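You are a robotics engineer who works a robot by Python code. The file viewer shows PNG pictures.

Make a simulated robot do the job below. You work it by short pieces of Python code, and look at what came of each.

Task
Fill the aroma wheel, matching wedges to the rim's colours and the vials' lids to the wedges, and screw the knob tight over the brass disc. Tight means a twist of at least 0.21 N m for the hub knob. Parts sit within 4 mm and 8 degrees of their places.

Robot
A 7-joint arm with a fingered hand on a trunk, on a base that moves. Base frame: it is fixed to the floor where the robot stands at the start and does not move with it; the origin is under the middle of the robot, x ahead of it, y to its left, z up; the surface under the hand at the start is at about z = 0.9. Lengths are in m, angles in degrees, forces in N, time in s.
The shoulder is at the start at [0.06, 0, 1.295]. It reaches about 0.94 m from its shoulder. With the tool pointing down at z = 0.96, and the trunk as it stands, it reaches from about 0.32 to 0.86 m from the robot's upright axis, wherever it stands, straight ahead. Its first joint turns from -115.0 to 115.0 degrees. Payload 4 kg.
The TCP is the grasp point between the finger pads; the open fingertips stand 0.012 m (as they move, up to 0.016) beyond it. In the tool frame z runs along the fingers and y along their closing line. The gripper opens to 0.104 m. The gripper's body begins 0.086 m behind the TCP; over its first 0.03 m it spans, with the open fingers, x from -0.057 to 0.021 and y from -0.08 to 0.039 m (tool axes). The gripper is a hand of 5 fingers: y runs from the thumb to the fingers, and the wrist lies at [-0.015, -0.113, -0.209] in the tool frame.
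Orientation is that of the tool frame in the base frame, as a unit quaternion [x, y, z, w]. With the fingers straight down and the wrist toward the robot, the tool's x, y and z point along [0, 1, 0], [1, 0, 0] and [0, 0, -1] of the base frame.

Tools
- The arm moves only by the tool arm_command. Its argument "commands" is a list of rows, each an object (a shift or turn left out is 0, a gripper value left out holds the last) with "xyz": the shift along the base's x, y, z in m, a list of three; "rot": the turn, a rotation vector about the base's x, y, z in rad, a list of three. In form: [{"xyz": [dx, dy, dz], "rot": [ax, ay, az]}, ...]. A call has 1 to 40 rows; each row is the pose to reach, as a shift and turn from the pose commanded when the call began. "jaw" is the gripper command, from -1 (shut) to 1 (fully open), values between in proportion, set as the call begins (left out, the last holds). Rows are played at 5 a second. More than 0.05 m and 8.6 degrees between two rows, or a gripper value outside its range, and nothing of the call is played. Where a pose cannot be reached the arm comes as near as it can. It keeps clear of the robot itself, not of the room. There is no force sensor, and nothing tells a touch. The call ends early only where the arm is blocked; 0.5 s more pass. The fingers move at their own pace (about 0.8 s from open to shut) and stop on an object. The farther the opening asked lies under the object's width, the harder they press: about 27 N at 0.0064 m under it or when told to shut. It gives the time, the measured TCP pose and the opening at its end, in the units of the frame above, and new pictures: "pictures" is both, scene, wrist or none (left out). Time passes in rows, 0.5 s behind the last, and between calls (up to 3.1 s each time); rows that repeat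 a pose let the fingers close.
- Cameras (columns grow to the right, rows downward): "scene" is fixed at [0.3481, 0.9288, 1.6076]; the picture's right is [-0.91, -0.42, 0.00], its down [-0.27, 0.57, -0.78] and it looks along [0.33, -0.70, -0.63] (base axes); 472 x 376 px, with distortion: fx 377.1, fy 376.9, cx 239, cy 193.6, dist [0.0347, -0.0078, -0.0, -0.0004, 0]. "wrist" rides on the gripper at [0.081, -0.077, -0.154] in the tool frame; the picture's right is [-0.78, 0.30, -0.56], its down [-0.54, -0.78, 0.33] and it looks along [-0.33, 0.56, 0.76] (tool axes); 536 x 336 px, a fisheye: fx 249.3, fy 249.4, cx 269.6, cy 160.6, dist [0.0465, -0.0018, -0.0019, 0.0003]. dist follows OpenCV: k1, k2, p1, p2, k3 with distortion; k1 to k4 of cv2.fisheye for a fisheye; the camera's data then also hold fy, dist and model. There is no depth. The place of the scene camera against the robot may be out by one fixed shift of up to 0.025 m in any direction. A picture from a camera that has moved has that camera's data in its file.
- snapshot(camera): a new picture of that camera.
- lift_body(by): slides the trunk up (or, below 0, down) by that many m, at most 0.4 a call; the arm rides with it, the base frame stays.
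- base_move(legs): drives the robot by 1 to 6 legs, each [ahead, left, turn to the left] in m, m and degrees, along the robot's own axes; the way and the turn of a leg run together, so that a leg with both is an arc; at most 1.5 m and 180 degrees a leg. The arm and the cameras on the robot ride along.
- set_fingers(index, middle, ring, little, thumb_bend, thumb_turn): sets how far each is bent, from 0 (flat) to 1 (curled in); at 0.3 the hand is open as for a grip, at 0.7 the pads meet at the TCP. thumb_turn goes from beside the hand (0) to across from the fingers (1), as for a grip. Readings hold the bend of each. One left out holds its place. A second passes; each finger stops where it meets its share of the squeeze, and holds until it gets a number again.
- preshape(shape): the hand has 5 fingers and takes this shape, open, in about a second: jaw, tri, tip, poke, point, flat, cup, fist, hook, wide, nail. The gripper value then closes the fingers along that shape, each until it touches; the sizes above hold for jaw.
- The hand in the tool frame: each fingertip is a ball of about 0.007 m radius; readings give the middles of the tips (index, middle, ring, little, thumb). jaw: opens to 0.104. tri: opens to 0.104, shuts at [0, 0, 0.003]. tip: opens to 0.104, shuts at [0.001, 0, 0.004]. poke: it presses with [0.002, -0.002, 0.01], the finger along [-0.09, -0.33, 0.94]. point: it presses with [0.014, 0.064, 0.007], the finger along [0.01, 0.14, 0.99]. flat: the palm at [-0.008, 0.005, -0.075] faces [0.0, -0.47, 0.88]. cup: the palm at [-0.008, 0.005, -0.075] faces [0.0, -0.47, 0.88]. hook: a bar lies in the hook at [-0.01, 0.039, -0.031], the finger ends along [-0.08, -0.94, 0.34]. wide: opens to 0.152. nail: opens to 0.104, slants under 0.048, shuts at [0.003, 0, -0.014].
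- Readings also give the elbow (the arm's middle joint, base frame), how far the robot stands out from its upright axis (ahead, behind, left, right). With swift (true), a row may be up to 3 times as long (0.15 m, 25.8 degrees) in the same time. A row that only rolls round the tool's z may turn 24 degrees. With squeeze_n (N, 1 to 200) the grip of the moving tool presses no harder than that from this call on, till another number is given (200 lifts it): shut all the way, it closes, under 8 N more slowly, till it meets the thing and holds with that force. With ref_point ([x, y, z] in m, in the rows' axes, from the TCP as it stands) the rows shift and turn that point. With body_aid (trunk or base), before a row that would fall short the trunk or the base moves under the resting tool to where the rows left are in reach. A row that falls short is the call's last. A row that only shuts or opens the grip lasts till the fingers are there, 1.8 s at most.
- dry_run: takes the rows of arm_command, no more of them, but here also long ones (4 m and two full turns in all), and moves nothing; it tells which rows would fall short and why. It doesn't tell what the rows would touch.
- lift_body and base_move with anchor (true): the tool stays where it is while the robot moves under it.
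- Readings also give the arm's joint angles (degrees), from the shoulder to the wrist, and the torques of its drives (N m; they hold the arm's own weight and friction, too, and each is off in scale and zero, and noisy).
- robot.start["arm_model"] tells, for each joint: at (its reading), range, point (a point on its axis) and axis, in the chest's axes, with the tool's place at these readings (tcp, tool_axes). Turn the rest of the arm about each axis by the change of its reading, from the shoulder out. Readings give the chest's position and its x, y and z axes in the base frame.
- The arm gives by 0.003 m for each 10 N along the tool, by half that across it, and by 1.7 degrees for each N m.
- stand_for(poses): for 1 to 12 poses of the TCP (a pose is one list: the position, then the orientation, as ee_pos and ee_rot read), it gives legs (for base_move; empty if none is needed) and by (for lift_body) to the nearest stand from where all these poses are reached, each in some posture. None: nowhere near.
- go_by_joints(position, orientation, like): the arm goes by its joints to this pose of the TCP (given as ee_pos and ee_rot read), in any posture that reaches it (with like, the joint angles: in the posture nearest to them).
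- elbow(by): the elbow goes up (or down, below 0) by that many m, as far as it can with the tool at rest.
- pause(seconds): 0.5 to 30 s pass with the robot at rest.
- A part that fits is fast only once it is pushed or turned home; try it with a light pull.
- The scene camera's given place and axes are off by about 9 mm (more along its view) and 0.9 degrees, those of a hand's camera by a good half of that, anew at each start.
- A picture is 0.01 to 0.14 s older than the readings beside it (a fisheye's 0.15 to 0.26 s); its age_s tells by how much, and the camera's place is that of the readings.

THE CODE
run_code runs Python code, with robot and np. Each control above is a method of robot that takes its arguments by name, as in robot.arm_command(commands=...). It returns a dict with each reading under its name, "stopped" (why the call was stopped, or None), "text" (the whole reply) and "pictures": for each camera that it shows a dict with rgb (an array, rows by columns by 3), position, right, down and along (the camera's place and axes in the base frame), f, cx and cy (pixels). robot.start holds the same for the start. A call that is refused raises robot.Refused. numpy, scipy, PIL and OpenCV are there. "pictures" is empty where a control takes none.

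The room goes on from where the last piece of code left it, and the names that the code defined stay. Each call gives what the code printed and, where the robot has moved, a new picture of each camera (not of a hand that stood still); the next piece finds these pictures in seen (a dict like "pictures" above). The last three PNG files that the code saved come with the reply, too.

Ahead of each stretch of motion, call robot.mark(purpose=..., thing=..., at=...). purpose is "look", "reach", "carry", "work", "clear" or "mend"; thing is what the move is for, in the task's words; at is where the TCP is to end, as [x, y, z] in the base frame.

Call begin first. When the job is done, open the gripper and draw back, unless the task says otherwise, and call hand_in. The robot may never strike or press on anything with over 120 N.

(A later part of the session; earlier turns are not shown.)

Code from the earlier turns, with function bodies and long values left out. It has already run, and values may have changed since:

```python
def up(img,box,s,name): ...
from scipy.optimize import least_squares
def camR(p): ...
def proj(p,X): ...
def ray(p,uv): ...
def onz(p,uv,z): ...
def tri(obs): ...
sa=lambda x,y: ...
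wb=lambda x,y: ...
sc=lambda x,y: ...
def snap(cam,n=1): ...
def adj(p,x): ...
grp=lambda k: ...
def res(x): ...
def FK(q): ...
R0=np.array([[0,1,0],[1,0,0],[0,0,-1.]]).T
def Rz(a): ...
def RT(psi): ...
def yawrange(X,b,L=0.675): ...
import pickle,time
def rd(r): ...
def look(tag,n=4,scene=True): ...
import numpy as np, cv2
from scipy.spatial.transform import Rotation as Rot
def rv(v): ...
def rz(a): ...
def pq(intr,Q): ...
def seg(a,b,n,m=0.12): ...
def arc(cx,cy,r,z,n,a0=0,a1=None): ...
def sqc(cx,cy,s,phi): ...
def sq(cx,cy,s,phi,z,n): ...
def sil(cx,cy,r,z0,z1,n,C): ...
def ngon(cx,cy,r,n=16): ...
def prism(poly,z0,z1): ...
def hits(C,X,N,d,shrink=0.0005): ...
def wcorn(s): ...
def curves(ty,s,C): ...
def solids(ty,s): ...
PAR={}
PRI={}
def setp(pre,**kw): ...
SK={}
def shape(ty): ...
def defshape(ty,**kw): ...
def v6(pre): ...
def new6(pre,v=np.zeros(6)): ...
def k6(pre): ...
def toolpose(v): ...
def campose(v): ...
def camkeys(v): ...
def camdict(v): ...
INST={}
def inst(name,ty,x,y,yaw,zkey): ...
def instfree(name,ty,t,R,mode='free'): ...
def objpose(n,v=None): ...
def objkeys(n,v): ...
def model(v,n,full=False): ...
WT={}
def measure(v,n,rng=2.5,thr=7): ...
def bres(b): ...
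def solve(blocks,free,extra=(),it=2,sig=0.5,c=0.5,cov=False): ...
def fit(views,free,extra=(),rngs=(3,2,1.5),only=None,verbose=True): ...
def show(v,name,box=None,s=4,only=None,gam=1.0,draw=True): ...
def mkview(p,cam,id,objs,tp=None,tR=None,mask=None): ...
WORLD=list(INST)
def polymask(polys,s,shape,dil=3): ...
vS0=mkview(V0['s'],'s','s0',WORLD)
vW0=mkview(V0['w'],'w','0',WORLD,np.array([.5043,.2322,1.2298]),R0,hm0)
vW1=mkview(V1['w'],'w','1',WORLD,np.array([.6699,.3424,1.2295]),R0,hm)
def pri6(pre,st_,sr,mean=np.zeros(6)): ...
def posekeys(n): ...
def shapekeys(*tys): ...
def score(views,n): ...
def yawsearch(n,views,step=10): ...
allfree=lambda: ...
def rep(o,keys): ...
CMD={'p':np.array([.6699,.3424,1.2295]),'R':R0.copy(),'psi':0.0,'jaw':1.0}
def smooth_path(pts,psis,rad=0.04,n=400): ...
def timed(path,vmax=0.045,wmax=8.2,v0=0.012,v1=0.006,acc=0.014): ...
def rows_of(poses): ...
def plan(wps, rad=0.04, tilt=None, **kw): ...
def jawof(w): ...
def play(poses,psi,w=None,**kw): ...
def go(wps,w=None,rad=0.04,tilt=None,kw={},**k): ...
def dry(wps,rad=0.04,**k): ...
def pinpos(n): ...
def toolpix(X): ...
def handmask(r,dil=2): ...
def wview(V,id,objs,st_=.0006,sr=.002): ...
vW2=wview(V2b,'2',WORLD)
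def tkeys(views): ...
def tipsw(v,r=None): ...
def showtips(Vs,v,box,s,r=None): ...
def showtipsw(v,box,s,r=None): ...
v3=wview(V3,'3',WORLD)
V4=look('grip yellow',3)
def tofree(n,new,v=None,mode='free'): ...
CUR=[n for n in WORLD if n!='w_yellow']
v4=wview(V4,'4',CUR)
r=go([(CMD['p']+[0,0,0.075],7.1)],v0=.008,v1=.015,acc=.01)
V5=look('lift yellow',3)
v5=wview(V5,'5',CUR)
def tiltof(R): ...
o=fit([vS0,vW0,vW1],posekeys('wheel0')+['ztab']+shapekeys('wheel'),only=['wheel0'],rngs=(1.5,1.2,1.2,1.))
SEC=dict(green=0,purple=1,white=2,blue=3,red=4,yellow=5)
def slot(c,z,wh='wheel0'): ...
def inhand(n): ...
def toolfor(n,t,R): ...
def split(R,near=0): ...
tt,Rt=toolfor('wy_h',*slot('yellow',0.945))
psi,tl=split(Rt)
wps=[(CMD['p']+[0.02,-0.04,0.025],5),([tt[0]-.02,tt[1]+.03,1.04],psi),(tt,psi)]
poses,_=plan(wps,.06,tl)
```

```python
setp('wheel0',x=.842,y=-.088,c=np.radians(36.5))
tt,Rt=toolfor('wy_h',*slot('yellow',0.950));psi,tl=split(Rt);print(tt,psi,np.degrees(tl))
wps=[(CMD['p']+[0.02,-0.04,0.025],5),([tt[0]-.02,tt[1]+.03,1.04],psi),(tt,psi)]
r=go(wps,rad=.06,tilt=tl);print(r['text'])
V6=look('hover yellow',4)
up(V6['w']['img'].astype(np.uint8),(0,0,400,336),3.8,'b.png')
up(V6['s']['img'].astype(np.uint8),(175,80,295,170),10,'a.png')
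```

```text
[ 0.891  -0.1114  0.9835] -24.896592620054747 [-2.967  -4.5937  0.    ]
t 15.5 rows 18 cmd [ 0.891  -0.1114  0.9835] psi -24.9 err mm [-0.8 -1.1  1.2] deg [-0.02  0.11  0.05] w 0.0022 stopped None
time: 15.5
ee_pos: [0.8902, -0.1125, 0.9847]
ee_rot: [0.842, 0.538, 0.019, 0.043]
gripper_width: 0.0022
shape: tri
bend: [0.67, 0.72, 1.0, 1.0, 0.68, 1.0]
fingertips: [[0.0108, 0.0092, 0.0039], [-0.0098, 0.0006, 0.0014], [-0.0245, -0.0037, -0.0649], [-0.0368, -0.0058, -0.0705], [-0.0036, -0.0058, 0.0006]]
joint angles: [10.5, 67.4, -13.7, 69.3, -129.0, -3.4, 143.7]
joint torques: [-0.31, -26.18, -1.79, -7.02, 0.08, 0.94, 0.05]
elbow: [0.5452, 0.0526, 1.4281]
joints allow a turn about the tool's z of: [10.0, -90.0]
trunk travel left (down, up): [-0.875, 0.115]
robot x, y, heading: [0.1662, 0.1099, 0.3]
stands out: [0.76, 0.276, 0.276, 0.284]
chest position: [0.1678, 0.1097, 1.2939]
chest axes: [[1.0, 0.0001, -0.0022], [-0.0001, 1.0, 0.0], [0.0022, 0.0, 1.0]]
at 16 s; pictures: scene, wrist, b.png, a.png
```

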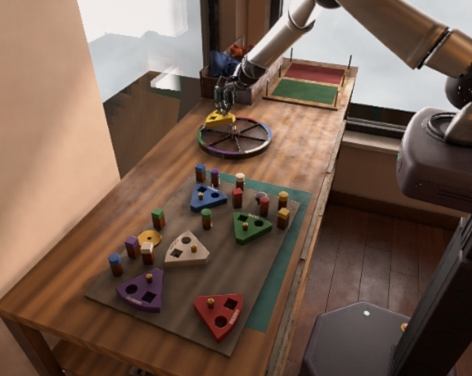

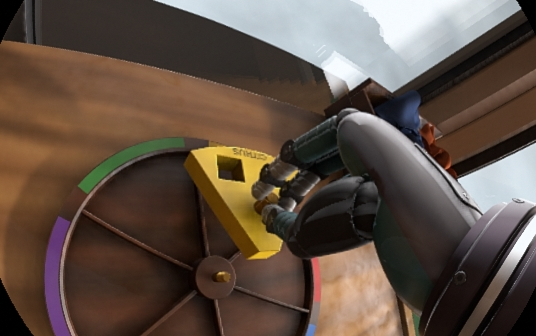

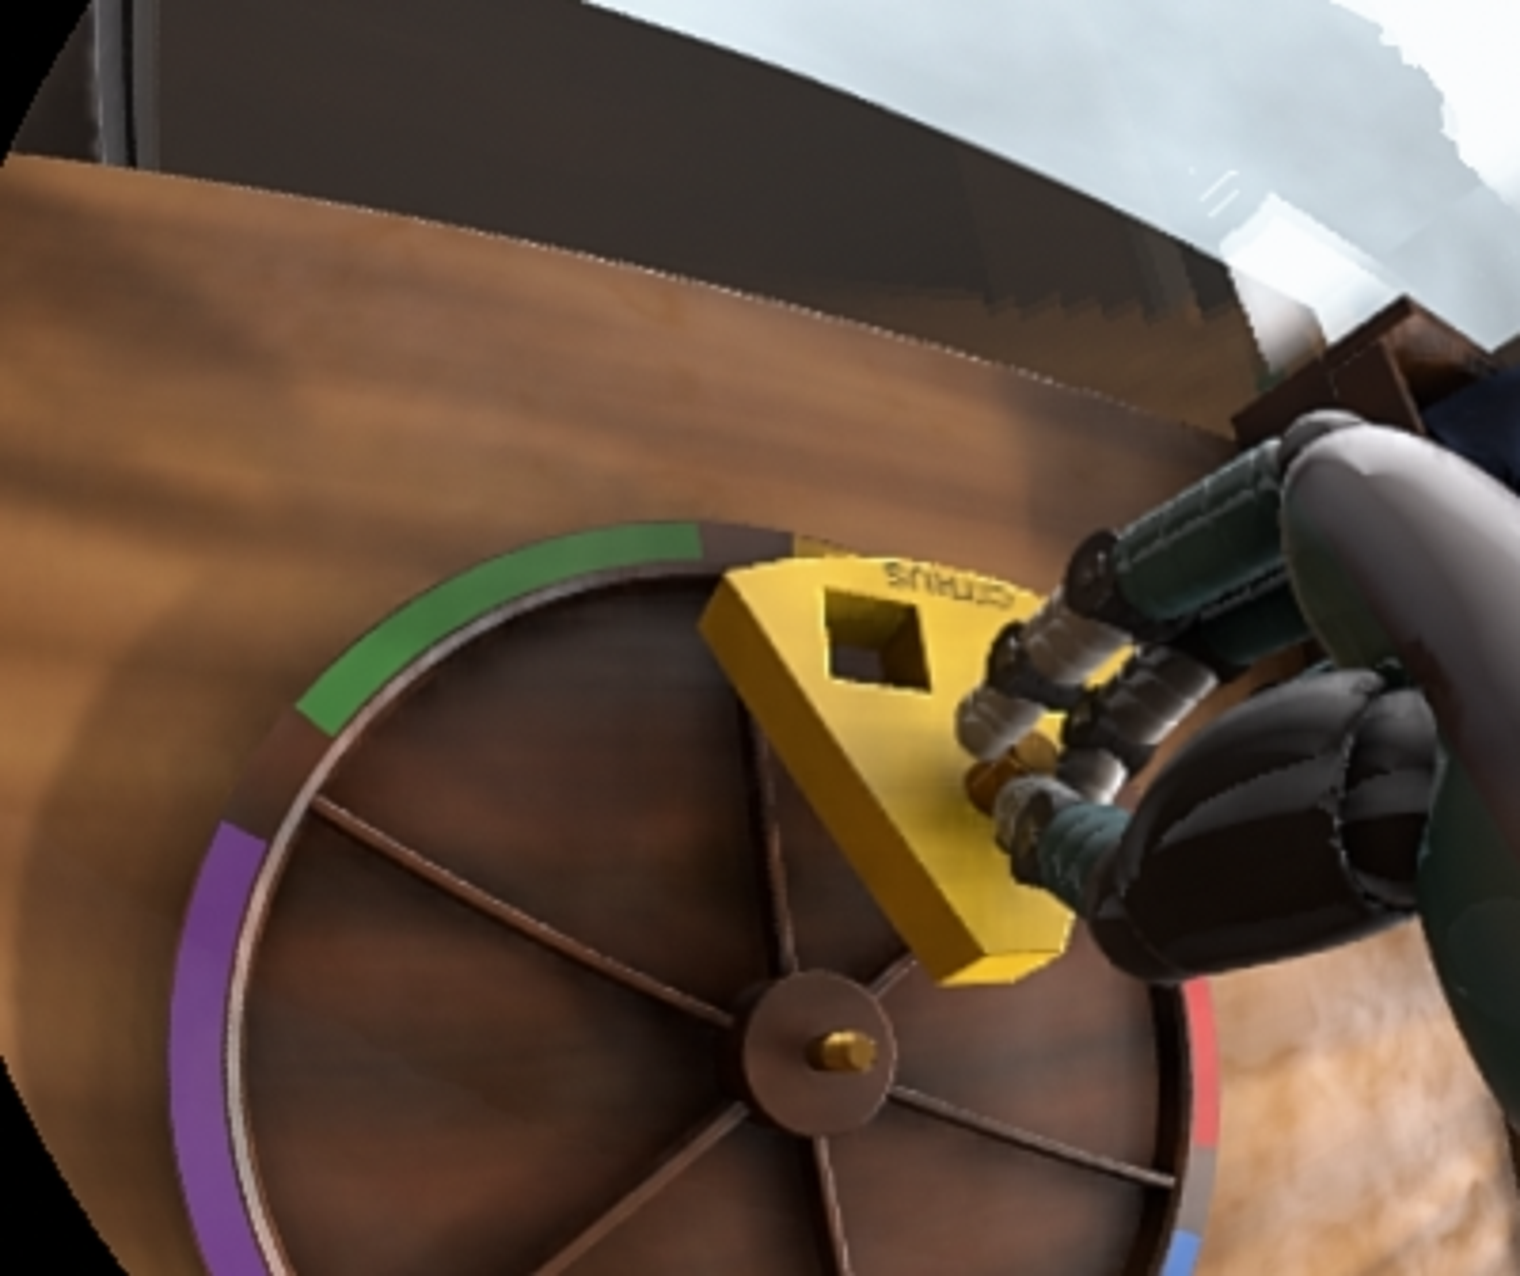

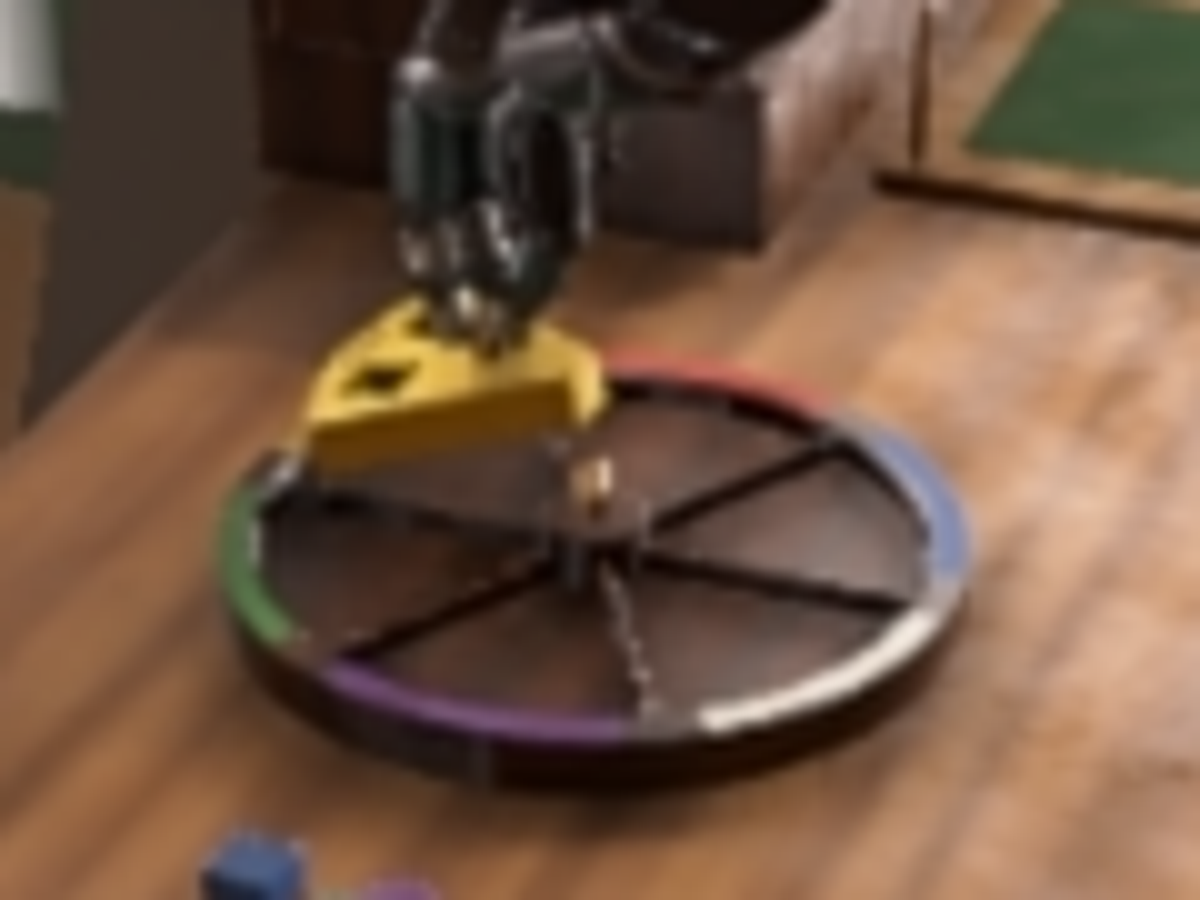

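```python
src=open('geo.py').read()
src=src.replace("""        L.append(('bot',arc(0,0,s['Rb'],0,72)))""","""        L.append(('bot',arc(0,0,s['Rb'],0,72)))
        L.append(('hub',arc(0,0,s['hr'],s['hh'],24)));L.append(('stud',arc(0,0,s['tr'],s['th'],8)))
        L+=[('stud',c) for c in sil(0,0,s['tr'],s['hh'],s['th'],3,C)]
        for k in range(6):
            u=np.array([np.cos((k+.5)*np.pi/3),np.sin((k+.5)*np.pi/3),0]);n_=np.array([-u[1],u[0],0]);zz=np.array([0,0,s['sh']])
            for sg in(1,-1): L.append(('spoke',seg(u*.025+sg*s['sw']*n_+zz,u*.11+sg*s['sw']*n_+zz,10,.02)))""")
src=src.replace("""return [prism(ngon(0,0,s['Rb'],72),0,s['h']-.001)]""","""return [prism(ngon(0,0,s['Rb'],72),0,s['sh']-.001),prism(ngon(0,0,s['hr'],24),0,s['hh']),prism(ngon(0,0,s['tr'],12),0,s['th'])]""")
src=src.replace("L+=[('rimo',arc(0,0,s['Ro'],s['h'],14,a-ca*.9,a+ca*.9)),('rimi',arc(0,0,s['Ri'],s['h'],14,a-ca*.9,a+ca*.9))]","L+=[('rimo',arc(0,0,s['Ro'],s['h'],20,a-ca*.9,a+ca*.9)),('rimi',arc(0,0,s['Ri'],s['h'],20,a-ca*.9,a+ca*.9))]").replace("u*s['Ro']+zz,2,.35","u*s['Ro']+zz,4,.25")
open('geo.py','w').write(src);exec(src)
defshape('wheel',Ro=.1295,Ri=.1195,h=.02,ca=np.radians(24.5),Rb=.13,hr=.0165,hh=.028,tr=.004,th=.04,sh=.014,sw=.0012)
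v6_=wview(V6,'6',['wheel0'])
cd=camdict(v6_); px=lambda x,y:((x+.5)/3.8-.5,(y+.5)/3.8-.5)
pts={'g1o':(297,707),'g1i':(335,737),'g0o':(698,521),'g0i':(702,558),'p0o':(222,821),'p0i':(265,843),'y1o':(793,535),'r0o':(1218,1145),'r0i':(1194,1146),'b1o':(1202,1240),'b1i':(1171,1230)}
def rw(x):
    r=[]
    for k,uv in pts.items():
        a=x[2]+dict(g=0,p=1,y=5,r=4,b=3)[k[0]]*np.pi/3+(x[3] if k[1]=='1' else -x[3]); R=x[4] if k[2]=='o' else x[5]
        r.append(proj(cd,[x[0]+R*np.cos(a),x[1]+R*np.sin(a),x[6]])[0]-px(*uv))
    r.append(proj(cd,[x[0],x[1],x[7]])[0]-px(819,1052)); r.append(proj(cd,[x[0],x[1],x[8]])[0]-px(857,1051));r.append([(x[4]-.1295)/.0005])
    return np.concatenate(r)
o=least_squares(rw,[.842,-.088,.637,.43,.13,.12,.925,.935,.947]);print(o.x,np.abs(o.fun).max());x=o.x
setp('wheel0',x=x[0],y=x[1],c=x[2]);setp('wheel',ca=x[3],Ro=x[4],Ri=x[5],h=x[6]-.905,hh=x[7]-.905,th=x[8]-.905,sh=x[6]-.905-.005)
# wedge in hand from its corners
s=shape('wedge');ao,yi=wcorn(s);Ro=s['Ro'];h=s['h'];sc4=sqc(s['sx'],s['sy'],s['ss'],0)
Xl=np.array([[Ro*np.cos(ao),Ro*np.sin(ao),h],[Ro*np.cos(ao),Ro*np.sin(ao),0],[s['xi'],yi,h],[s['xi'],yi,0],[s['xi'],-yi,h],[s['xi'],-yi,0],[*sc4[0],h],[*sc4[1],h],[*sc4[2],h],[*sc4[3],h]])
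U=np.array([px(*p) for p in [(727,575),(699,628),(983,953),(942,986),(1064,951),(1016,981),(824,587),(829,680),(933,692),(917,606)]])
th,Rh=inhand('wy_h')
o=least_squares(lambda x:(toolpix(Xl@(rv(x[3:])@Rh).T+x[:3])-U).ravel(),np.r_[th,0,0,0]);print(o.x,np.abs(o.fun).max())
instfree('wy_h6','wedge',o.x[:3],rv(o.x[3:])@Rh,'hand');v6_['objs']=['wheel0','wy_h6']
show(v6_,'a.png',(30,120,340,336),4.8,gam=.7);show(vS0,'b.png',(185,105,285,170),12,only=['wheel0'])
```

```text
[ 0.8412 -0.09    0.627   0.4177  0.1295  0.1194  0.9266  0.9327  0.9509] 1.3951319020479218
[-0.024  -0.0517  0.0158  0.1666 -0.083  -0.4013] 0.9111921763291662
at 16 s; pictures: a.png, b.png
```

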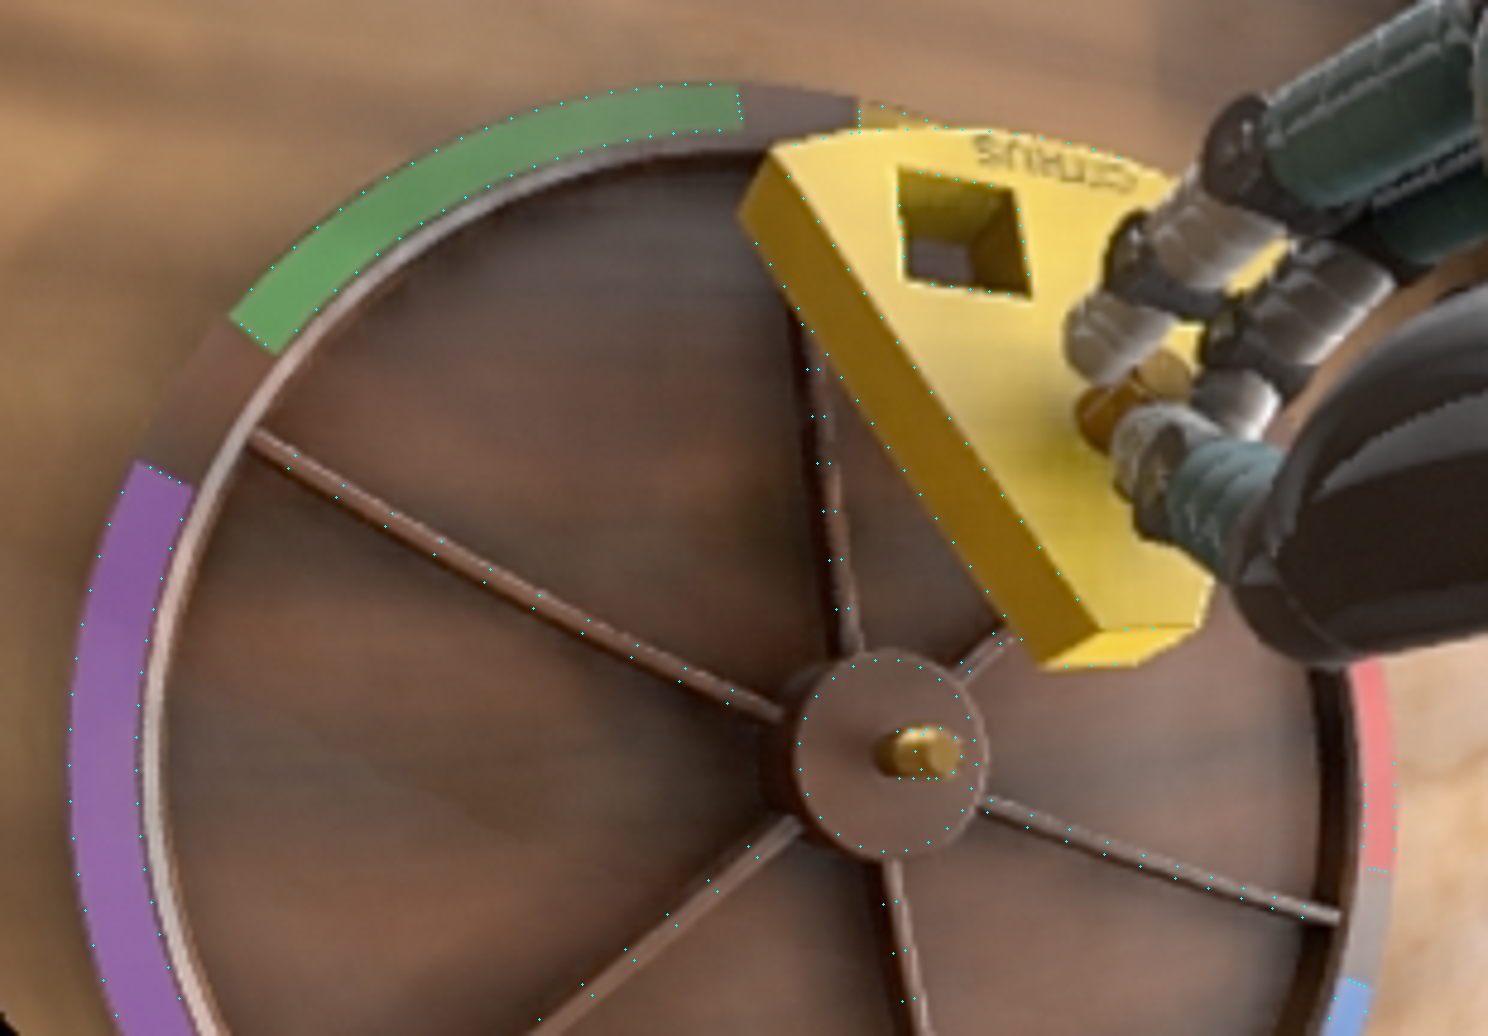

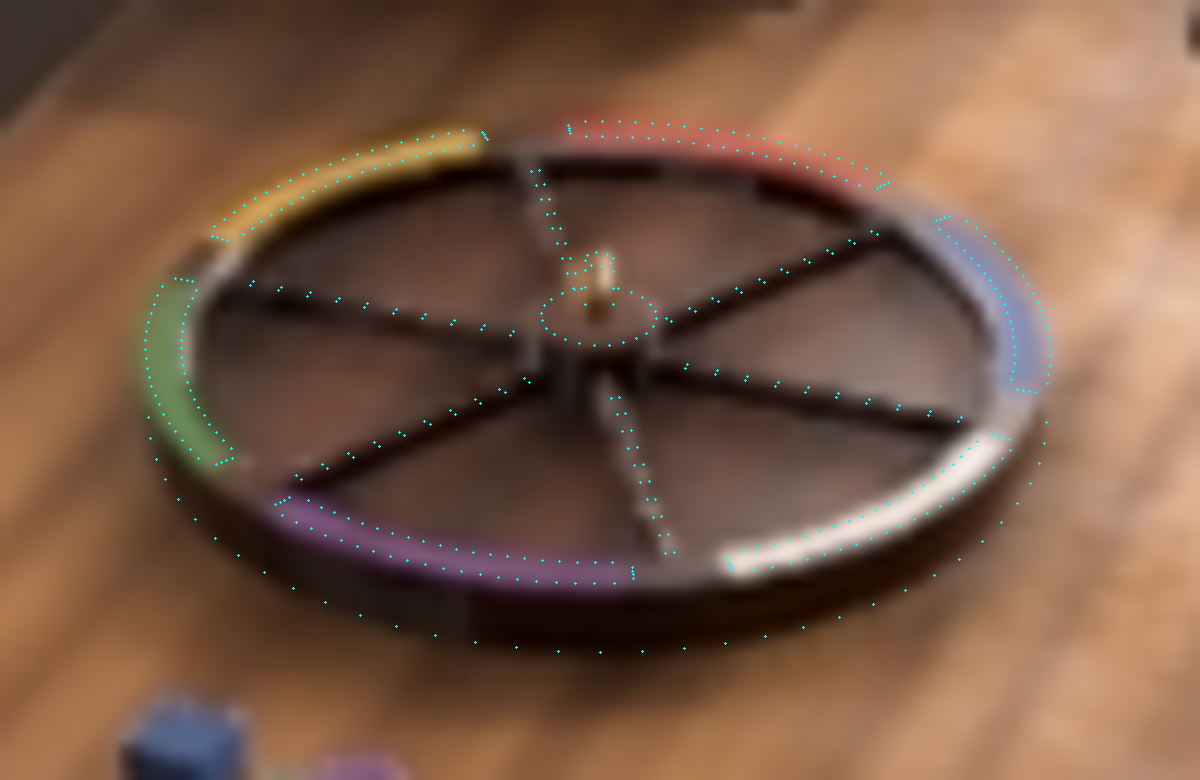

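```python
for k in shapekeys('wheel'): PRI[k]=(PAR[k],.02 if k[-3:]=='.ca' else .002)
WT[('wheel','spoke')]=.3;WT[('wheel','bot')]=.3
PAR['wheel.sh']=.013;PAR['wheel.hr']=.017
o=fit([vS0,v6_],posekeys('wheel0')+shapekeys('wheel')+k6('wy_h6'),only=['wheel0','wy_h6'],rngs=(1.5,1.2,1.))
for v in (v3,v4,v5): v['skip']=['wheel0']
VV=[vS0,vW0,vW1,vW2,v3,v5,v6_]
fr=k6('he')+tkeys(VV)+k6('sc')+['zmat','ztab']+sum([posekeys(n) for n in WORLD+['wy_h','wy_h6']],[])+shapekeys(*SK)
t0=time.time();o=fit(VV,fr,rngs=(1.5,1.2,1.2));print(time.time()-t0)
rep(o,k6('he'));rep(o,k6('sc'));rep(o,k6('T6'));rep(o,['zmat','ztab']+posekeys('wheel0'));rep(o,k6('wy_h6'))
for t in SK: rep(o,shapekeys(t))
t,R=objpose('wy_h6',v6_);print(t,tiltof(R))
th,Rh=inhand('wy_h6');print('pin axis in tool',[th+Rh@[PAR['wedge.px'],0,PAR['wedge.h']+z] for z in(0,.009,.0175)])
tt,Rt=toolfor('wy_h6',*slot('yellow',0.933));psi,tl=split(Rt);print(tt,psi,np.degrees(tl))
show(v6_,'a.png',(30,120,340,336),4.8,gam=.7);show(vS0,'b.png',(185,105,285,170),12,only=['wheel0'])
```

```text
fit n 705 med px 0.229
fit n 9478 med px 0.181
17.660009145736694
he.x -0.0020(1.4)  he.y 0.0010(1.3)  he.z 0.0025(0.5)  he.a -0.0021(1.0)  he.b 0.0021(1.0)  he.c 0.0040(1.7)
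sc.x 0.0026(2.0)  sc.y 0.0107(1.7)  sc.z -0.0184(1.2)  sc.a -0.0027(0.8)  sc.b 0.0130(0.9)  sc.c 0.0011(1.6)
T6.x 0.0001(0.6)  T6.y 0.0002(0.6)  T6.z -0.0003(0.5)  T6.a 0.0001(1.8)  T6.b 0.0000(1.7)  T6.c 0.0001(1.8)
zmat 0.9121(0.8)  ztab 0.9058(1.1)  wheel0.x 0.8405(1.4)  wheel0.y -0.0891(1.5)  wheel0.c 0.6251(2.4)
wy_h6.x -0.0248(1.5)  wy_h6.y -0.0525(1.3)  wy_h6.z 0.0171(1.6)  wy_h6.a 0.0170(6.7)  wy_h6.b 0.0615(16.0)  wy_h6.c -0.0058(7.3)
wedge.h 0.0198(0.1)  wedge.Ro 0.1141(0.2)  wedge.xi 0.0199(0.1)  wedge.rx 0.0893(0.2)  wedge.ry -0.0219(0.1)  wedge.rr 0.0124(0.0)  wedge.sx 0.0892(0.2)  wedge.sy 0.0219(0.1)  wedge.ss 0.0115(0.0)  wedge.sphi -0.0003(7.3)  wedge.px 0.0555(0.1)  wedge.pr 0.0062(0.1)  wedge.ph 0.0172(0.1)
vr.h 0.0533(0.2)  vr.lh 0.0142(0.2)  vr.l 0.0119(0.1)  vr.b 0.0113(0.1)
vs.h 0.0533(0.1)  vs.lh 0.0139(0.1)  vs.l 0.0107(0.0)  vs.b 0.0107(0.1)
disc.r 0.0287(0.1)  disc.h 0.0071(0.2)  disc.hr 0.0044(0.2)
knob.r 0.0135(0.2)  knob.h 0.0272(0.4)  knob.lh 0.0136(0.9)  knob.b 0.0089(0.3)
mat.a 0.1687(0.3)  mat.b 0.2389(0.4)
wheel.Ro 0.1289(0.3)  wheel.Ri 0.1188(0.3)  wheel.h 0.0210(0.9)  wheel.ca 0.4191(1.0)  wheel.Rb 0.1301(1.1)  wheel.hr 0.0173(0.1)  wheel.hh 0.0279(0.9)  wheel.tr 0.0040(0.2)  wheel.th 0.0467(1.1)  wheel.sh 0.0170(1.0)  wheel.sw 0.0008(0.3)
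[ 0.8332 -0.1139  0.9622] (array([-0.9047, 10.5251]), np.float64(-0.24459429424748305))
pin axis in tool [array([-0.0003,  0.0009,  0.0124]), array([0.0004, 0.0031, 0.0037]), array([ 0.001 ,  0.0053, -0.0045])]
[ 0.8881 -0.1092  0.9646] -49.264251639859395 [ -8.0336 -12.9459   0.    ]
at 16 s; pictures: a.png, b.png
```

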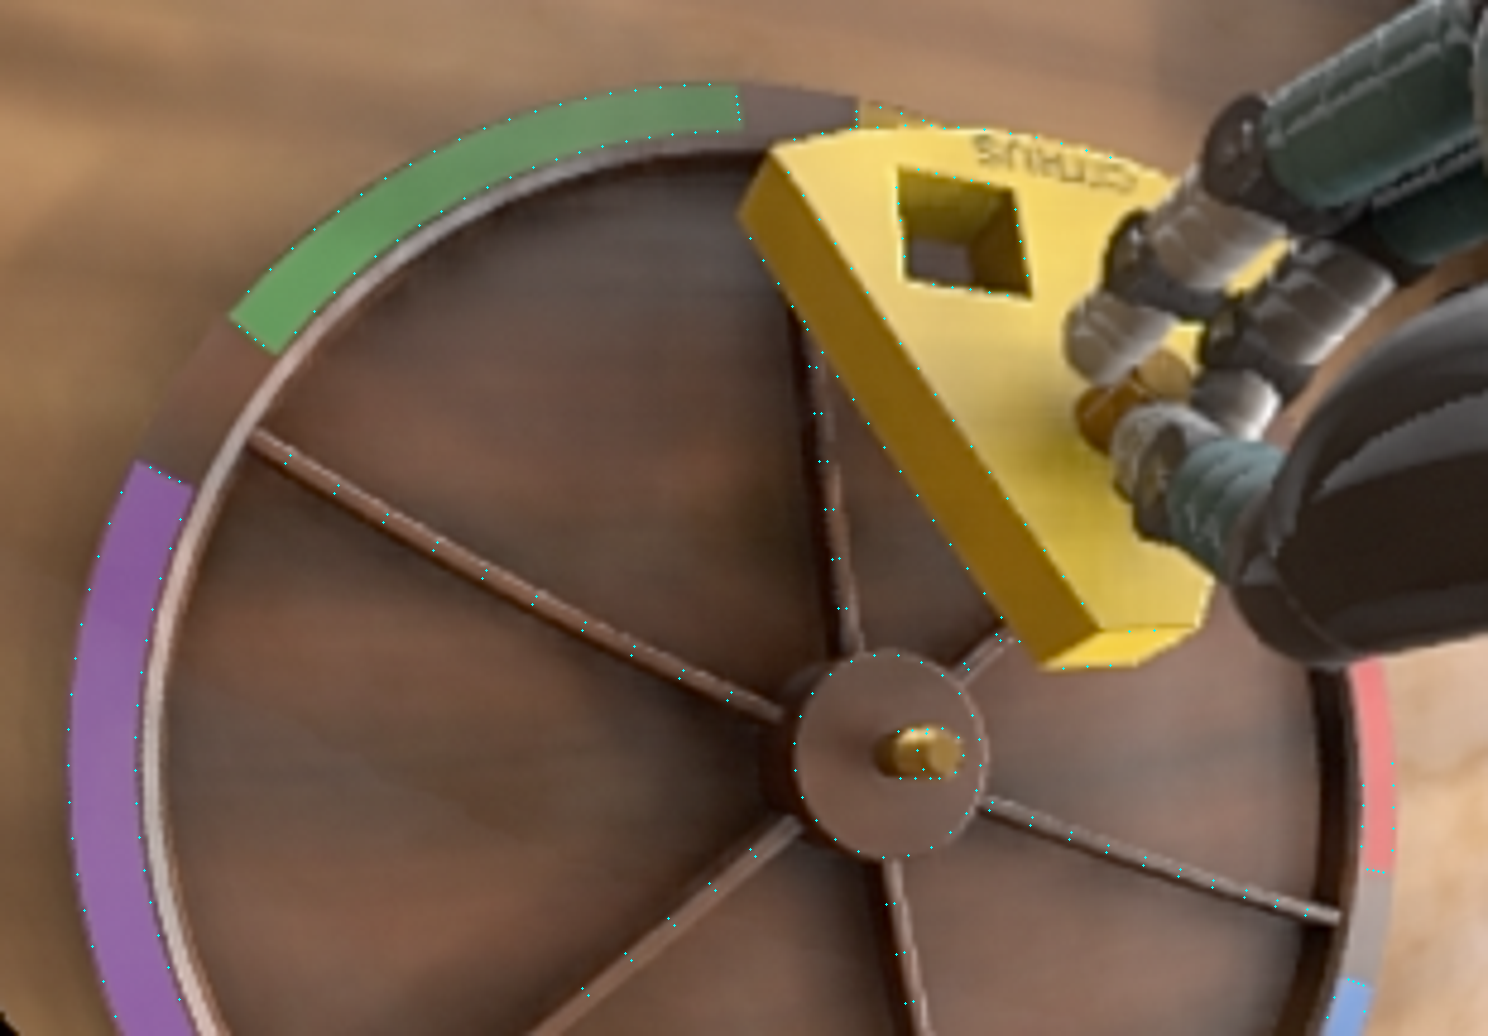

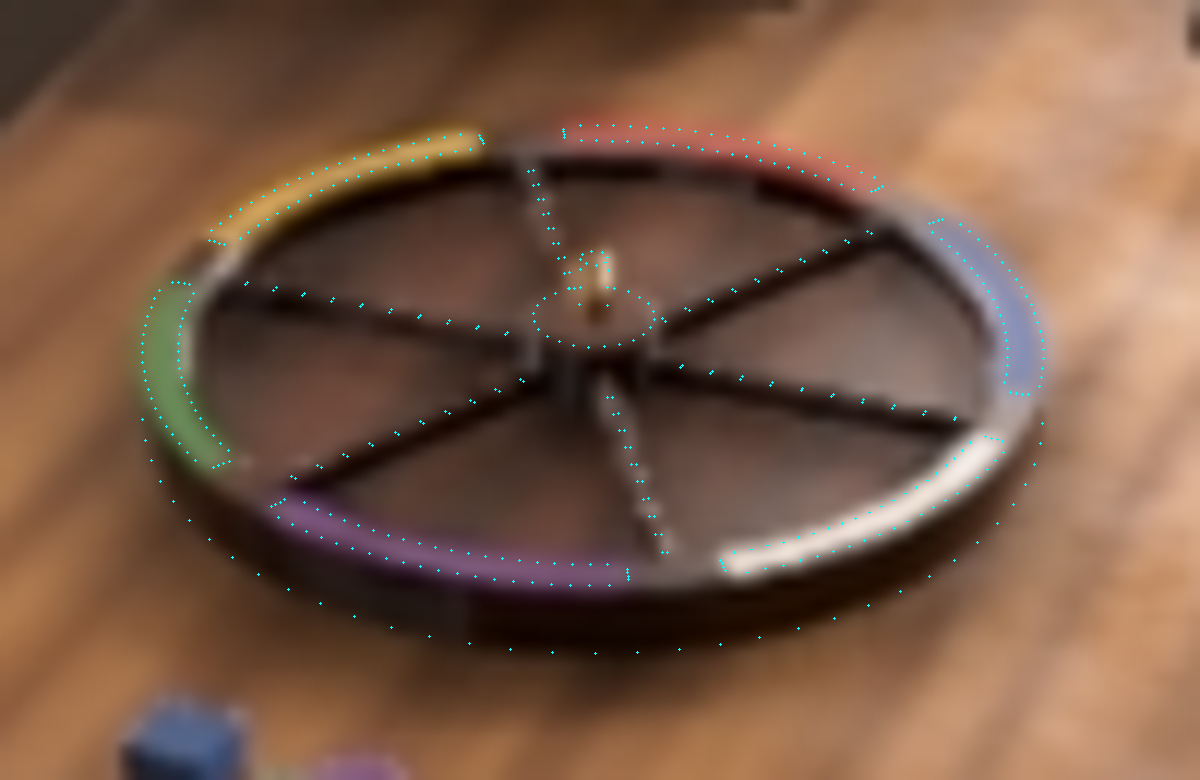

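```python
t6,R6=toolpose(v6_); off=t6-CMD['p']; dR=R6@CMD['R'].T; print(off,np.degrees(Rot.from_matrix(dR).as_rotvec()))
tt,Rt=toolfor('wy_h6',*slot('yellow',0.935));psi,tl=split(dR.T@Rt)
poses,_=plan([(tt-off+[0,0,.006],psi),(tt-off,psi)],.005,tl,v0=.035,v1=.012,acc=.02);print(len(poses),robot.dry_run(commands=rows_of(poses))['text'])
th,Rh=inhand('wy_h6');s=shape('wedge');ao,yi=wcorn(s)
corn=np.array([[s['xi'],yi,0],[s['xi'],-yi,0],[s['Ro']*np.cos(ao),s['Ro']*np.sin(ao),0],[s['Ro']*np.cos(ao),-s['Ro']*np.sin(ao),0]])
for p,R in poses: print(((corn@Rh.T+th)@(dR@R).T+p+off).round(3).tolist())
```

```text
[-0.0012 -0.0011  0.0002] [ 0.0291  0.0736 -0.0285]
5 every row is in reach
fingertips at the last pose, as now bent (base frame): [[0.902, -0.11, 0.966], [0.881, -0.116, 0.964], [0.852, -0.114, 1.027], [0.841, -0.12, 1.03], [0.882, -0.108, 0.966]]
[[0.854, -0.101, 0.955], [0.853, -0.119, 0.955], [0.937, -0.063, 0.942], [0.927, -0.173, 0.944]]
[[0.856, -0.096, 0.95], [0.852, -0.114, 0.951], [0.943, -0.068, 0.94], [0.921, -0.176, 0.943]]
[[0.859, -0.092, 0.946], [0.853, -0.109, 0.946], [0.949, -0.073, 0.94], [0.914, -0.178, 0.941]]
[[0.861, -0.089, 0.941], [0.854, -0.106, 0.941], [0.953, -0.078, 0.939], [0.909, -0.18, 0.939]]
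[[0.863, -0.089, 0.935], [0.855, -0.106, 0.935], [0.954, -0.08, 0.935], [0.909, -0.18, 0.935]]
at 16 s; pictures: scene, wrist
```

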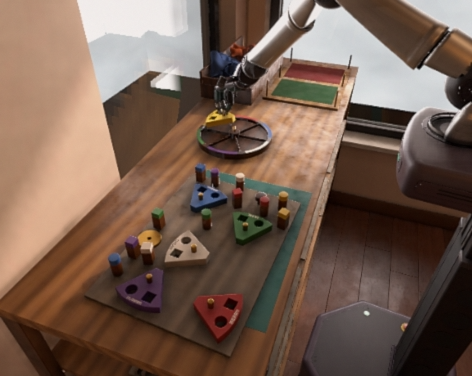

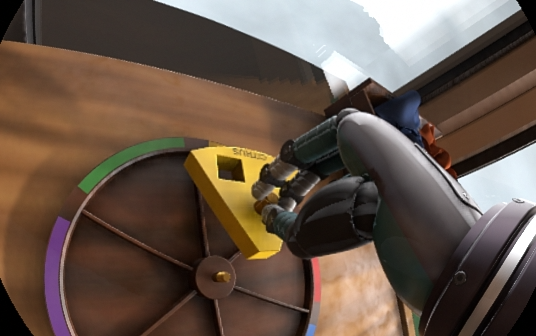

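```python
def fixrows(poses):
    out=[];p0,Rp=CMD['p'],CMD['R']
    for p,R in poses:
        w=Rot.from_matrix(R@Rp.T).as_rotvec(); n=int(max(np.ceil(np.linalg.norm(p-p0)/.0495),np.ceil(np.degrees(np.linalg.norm(w))/8.55),1))
        for i in range(1,n+1): out.append((p0+(p-p0)*i/n,rv(w*i/n)@Rp))
        p0,Rp=p,R
    return out
r=play(fixrows(poses),psi,squeeze_n=9);print(r['fingertips'],r['joint angles'])
V7=look('low yellow',3)
v7=wview(V7,'7',['wheel0']);o=fit([v7],k6('T7'),rngs=(4,2,1.2));print(v6('T7'))
instfree('wy_h7','wedge',*inhand('wy_h6'),'hand');v7['objs'].append('wy_h7');o=fit([v7],k6('wy_h7'),only=['wy_h7'],rngs=(6,5,4,3,2,1.5));rep(o,k6('wy_h7'))
def relslot(n,v,c,wh='wheel0'):
    t,R=objpose(n,v); ts,Rs=slot(c,0,wh); Rr=Rs.T@R; tr=Rs.T@(t-ts); s=shape('wedge')
    pin=tr+Rr@[s['px'],0,0]-[s['px'],0,0]; print('pin-base offset mm (radial,tang)',(pin[:2]*1e3).round(1),'z',pin[2].round(4),'tilt,yaw',tiltof(Rr),'corner z',((corn@R.T+t)[:,2]).round(4))
relslot('wy_h7',v7,'yellow')
show(v7,'a.png',(30,100,350,336),4.6,gam=.7)
```

```text
t 18.0 rows 5 cmd [ 0.8893 -0.1081  0.9664] psi -49.2 err mm [-0.4 -1.   0.5] deg [0.04 0.25 0.08] w 0.0 stopped None
[[0.0109, 0.0114, 0.0054], [-0.0091, -0.0007, 0.0018], [-0.0245, -0.0037, -0.0649], [-0.0368, -0.0058, -0.0705], [-0.0007, -0.006, 0.0016]] [-14.4, 81.4, -47.5, 72.2, -97.9, -2.3, 167.5]
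fit n 190 med px 0.235
[ 0.0007  0.0005  0.0009  0.0008  0.0007 -0.0006]
fit n 39 med px 0.349
wy_h7.x -0.0003(0.8)  wy_h7.y -0.0647(0.6)  wy_h7.z -0.0114(2.1)  wy_h7.a 0.0776(10.8)  wy_h7.b -0.1548(16.7)  wy_h7.c 0.2100(8.3)
pin-base offset mm (radial,tang) [-9.8 15.9] z 0.9552 tilt,yaw (array([-1.9035,  7.7743]), np.float64(-13.664282185493636)) corner z [0.9591 0.9602 0.9462 0.9533]
at 18 s; pictures: scene, wrist, a.png
```

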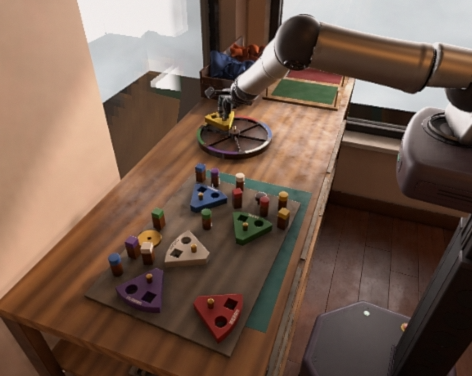

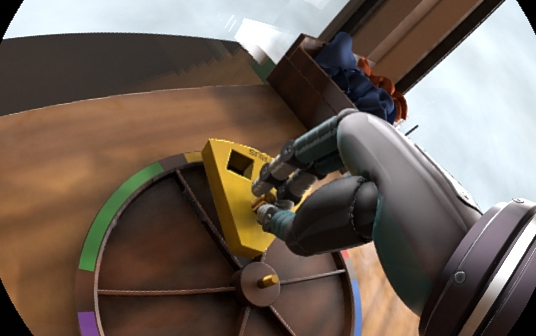

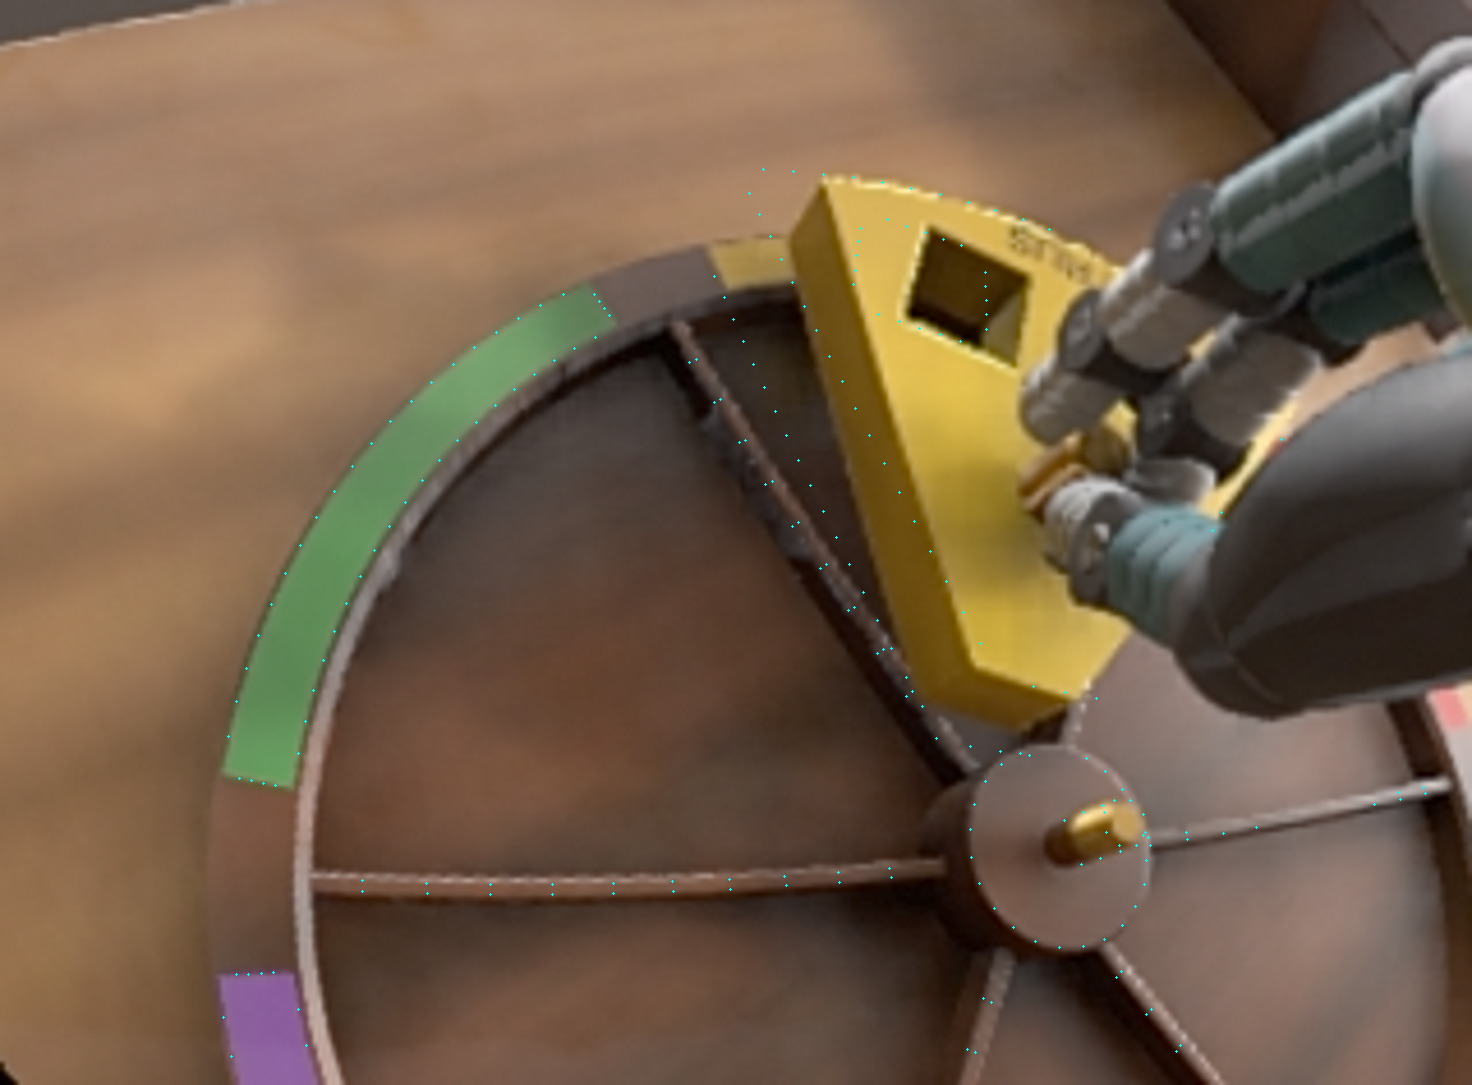

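```python
def gradmap(v):
    if 'gm' not in v:
        gx=np.stack([cv2.Sobel(v['img'][...,c],cv2.CV_64F,1,0)/8 for c in range(3)],-1);gy=np.stack([cv2.Sobel(v['img'][...,c],cv2.CV_64F,0,1)/8 for c in range(3)],-1)
        v['gm']=(gx,gy)
    return v['gm']
def multistart(v,n,pivot,N=600,sr=(.12,.12,.3),sp=.0015,keep=8,pivot_t=None,extra=(),seed=0):
    rng=np.random.default_rng(seed); t0,R0_=inhand(n); pivot=np.asarray(pivot,float); pt=t0+R0_@pivot if pivot_t is None else np.asarray(pivot_t)
    gx,gy=gradmap(v); v2=dict(v);v2['objs']=[n]; res=[]
    for i in range(N):
        R=R0_@rv(rng.normal(size=3)*sr*(i>0)); t=pt+rng.normal(size=3)*sp*(i>0)-R@pivot; instfree(n,INST[n]['ty'],t,R,'hand')
        uv,nr,vis,nm,ln=model(v2,n,True); s=0
        if vis.sum()>5:
            G=[]
            for o in(-1.5,0,1.5):
                iu=np.round(uv[vis]+o*nr[vis]).astype(int); G.append(np.linalg.norm(gx[iu[:,1],iu[:,0]]*nr[vis,:1]+gy[iu[:,1],iu[:,0]]*nr[vis,1:],axis=1))
            s=np.minimum(np.max(G,0),20).sum()/max(vis.sum(),40)
        res.append((s,i,t,R))
    res.sort(key=lambda a:-a[0]); out=[]
    for s,i,t,R in res[:keep]:
        instfree(n,INST[n]['ty'],t,R,'hand'); pp=lambda:(inhand(n)[0]+inhand(n)[1]@pivot-pt)/.002
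        fit([v2],k6(n),extra=[(pp,k6(n))],only=[n],rngs=(4,3,2,1.5),verbose=False); out.append((score([v2],n),i,*inhand(n)))
    out.sort(key=lambda a:-a[0]); instfree(n,INST[n]['ty'],out[0][2],out[0][3],'hand'); print('scores',[round(a[0],1) for a in out])
instfree('wy_h7','wedge',*inhand('wy_h6'),'hand')
PINL=np.array([PAR['wedge.px'],0,PAR['wedge.h']+.009])
multistart(v7,'wy_h7',PINL)
o=fit([v7],k6('wy_h7')+k6('T7'),rngs=(2,1.5,1.2));rep(o,k6('wy_h7'));relslot('wy_h7',v7,'yellow')
th,Rh=inhand('wy_h7');print('pin axis in tool',[th+Rh@[PAR['wedge.px'],0,PAR['wedge.h']+z] for z in(0,.009,.0175)])
show(v7,'a.png',(130,110,350,320),6,gam=.7)
s7=mkview(V7['s'],'s','s7',['wheel0']);instfree('tmp','wedge',*objpose('wy_h7',v7));s7['objs'].append('tmp');show(s7,'b.png',(185,95,285,165),12,gam=.8)
```

```text
scores [np.float64(53.4), np.float64(53.4), np.float64(52.8), np.float64(52.8), np.float64(52.8), np.float64(52.8), np.float64(52.8), np.float64(52.8)]
fit n 259 med px 0.188
wy_h7.x -0.0047(0.5)  wy_h7.y -0.0577(0.3)  wy_h7.z 0.0186(1.1)  wy_h7.a 0.0000(7.2)  wy_h7.b -0.0009(8.5)  wy_h7.c 0.0003(5.2)
pin-base offset mm (radial,tang) [1.  2.3] z 0.9353 tilt,yaw (array([-0.3884, -0.5965]), np.float64(-19.583718867524688)) corner z [0.9348 0.9349 0.9356 0.936 ]
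pin axis in tool [array([0.0016, 0.0006, 0.0128]), array([0.0023, 0.0027, 0.0041]), array([ 0.003 ,  0.0047, -0.0041])]
at 18 s; pictures: a.png, b.png
```

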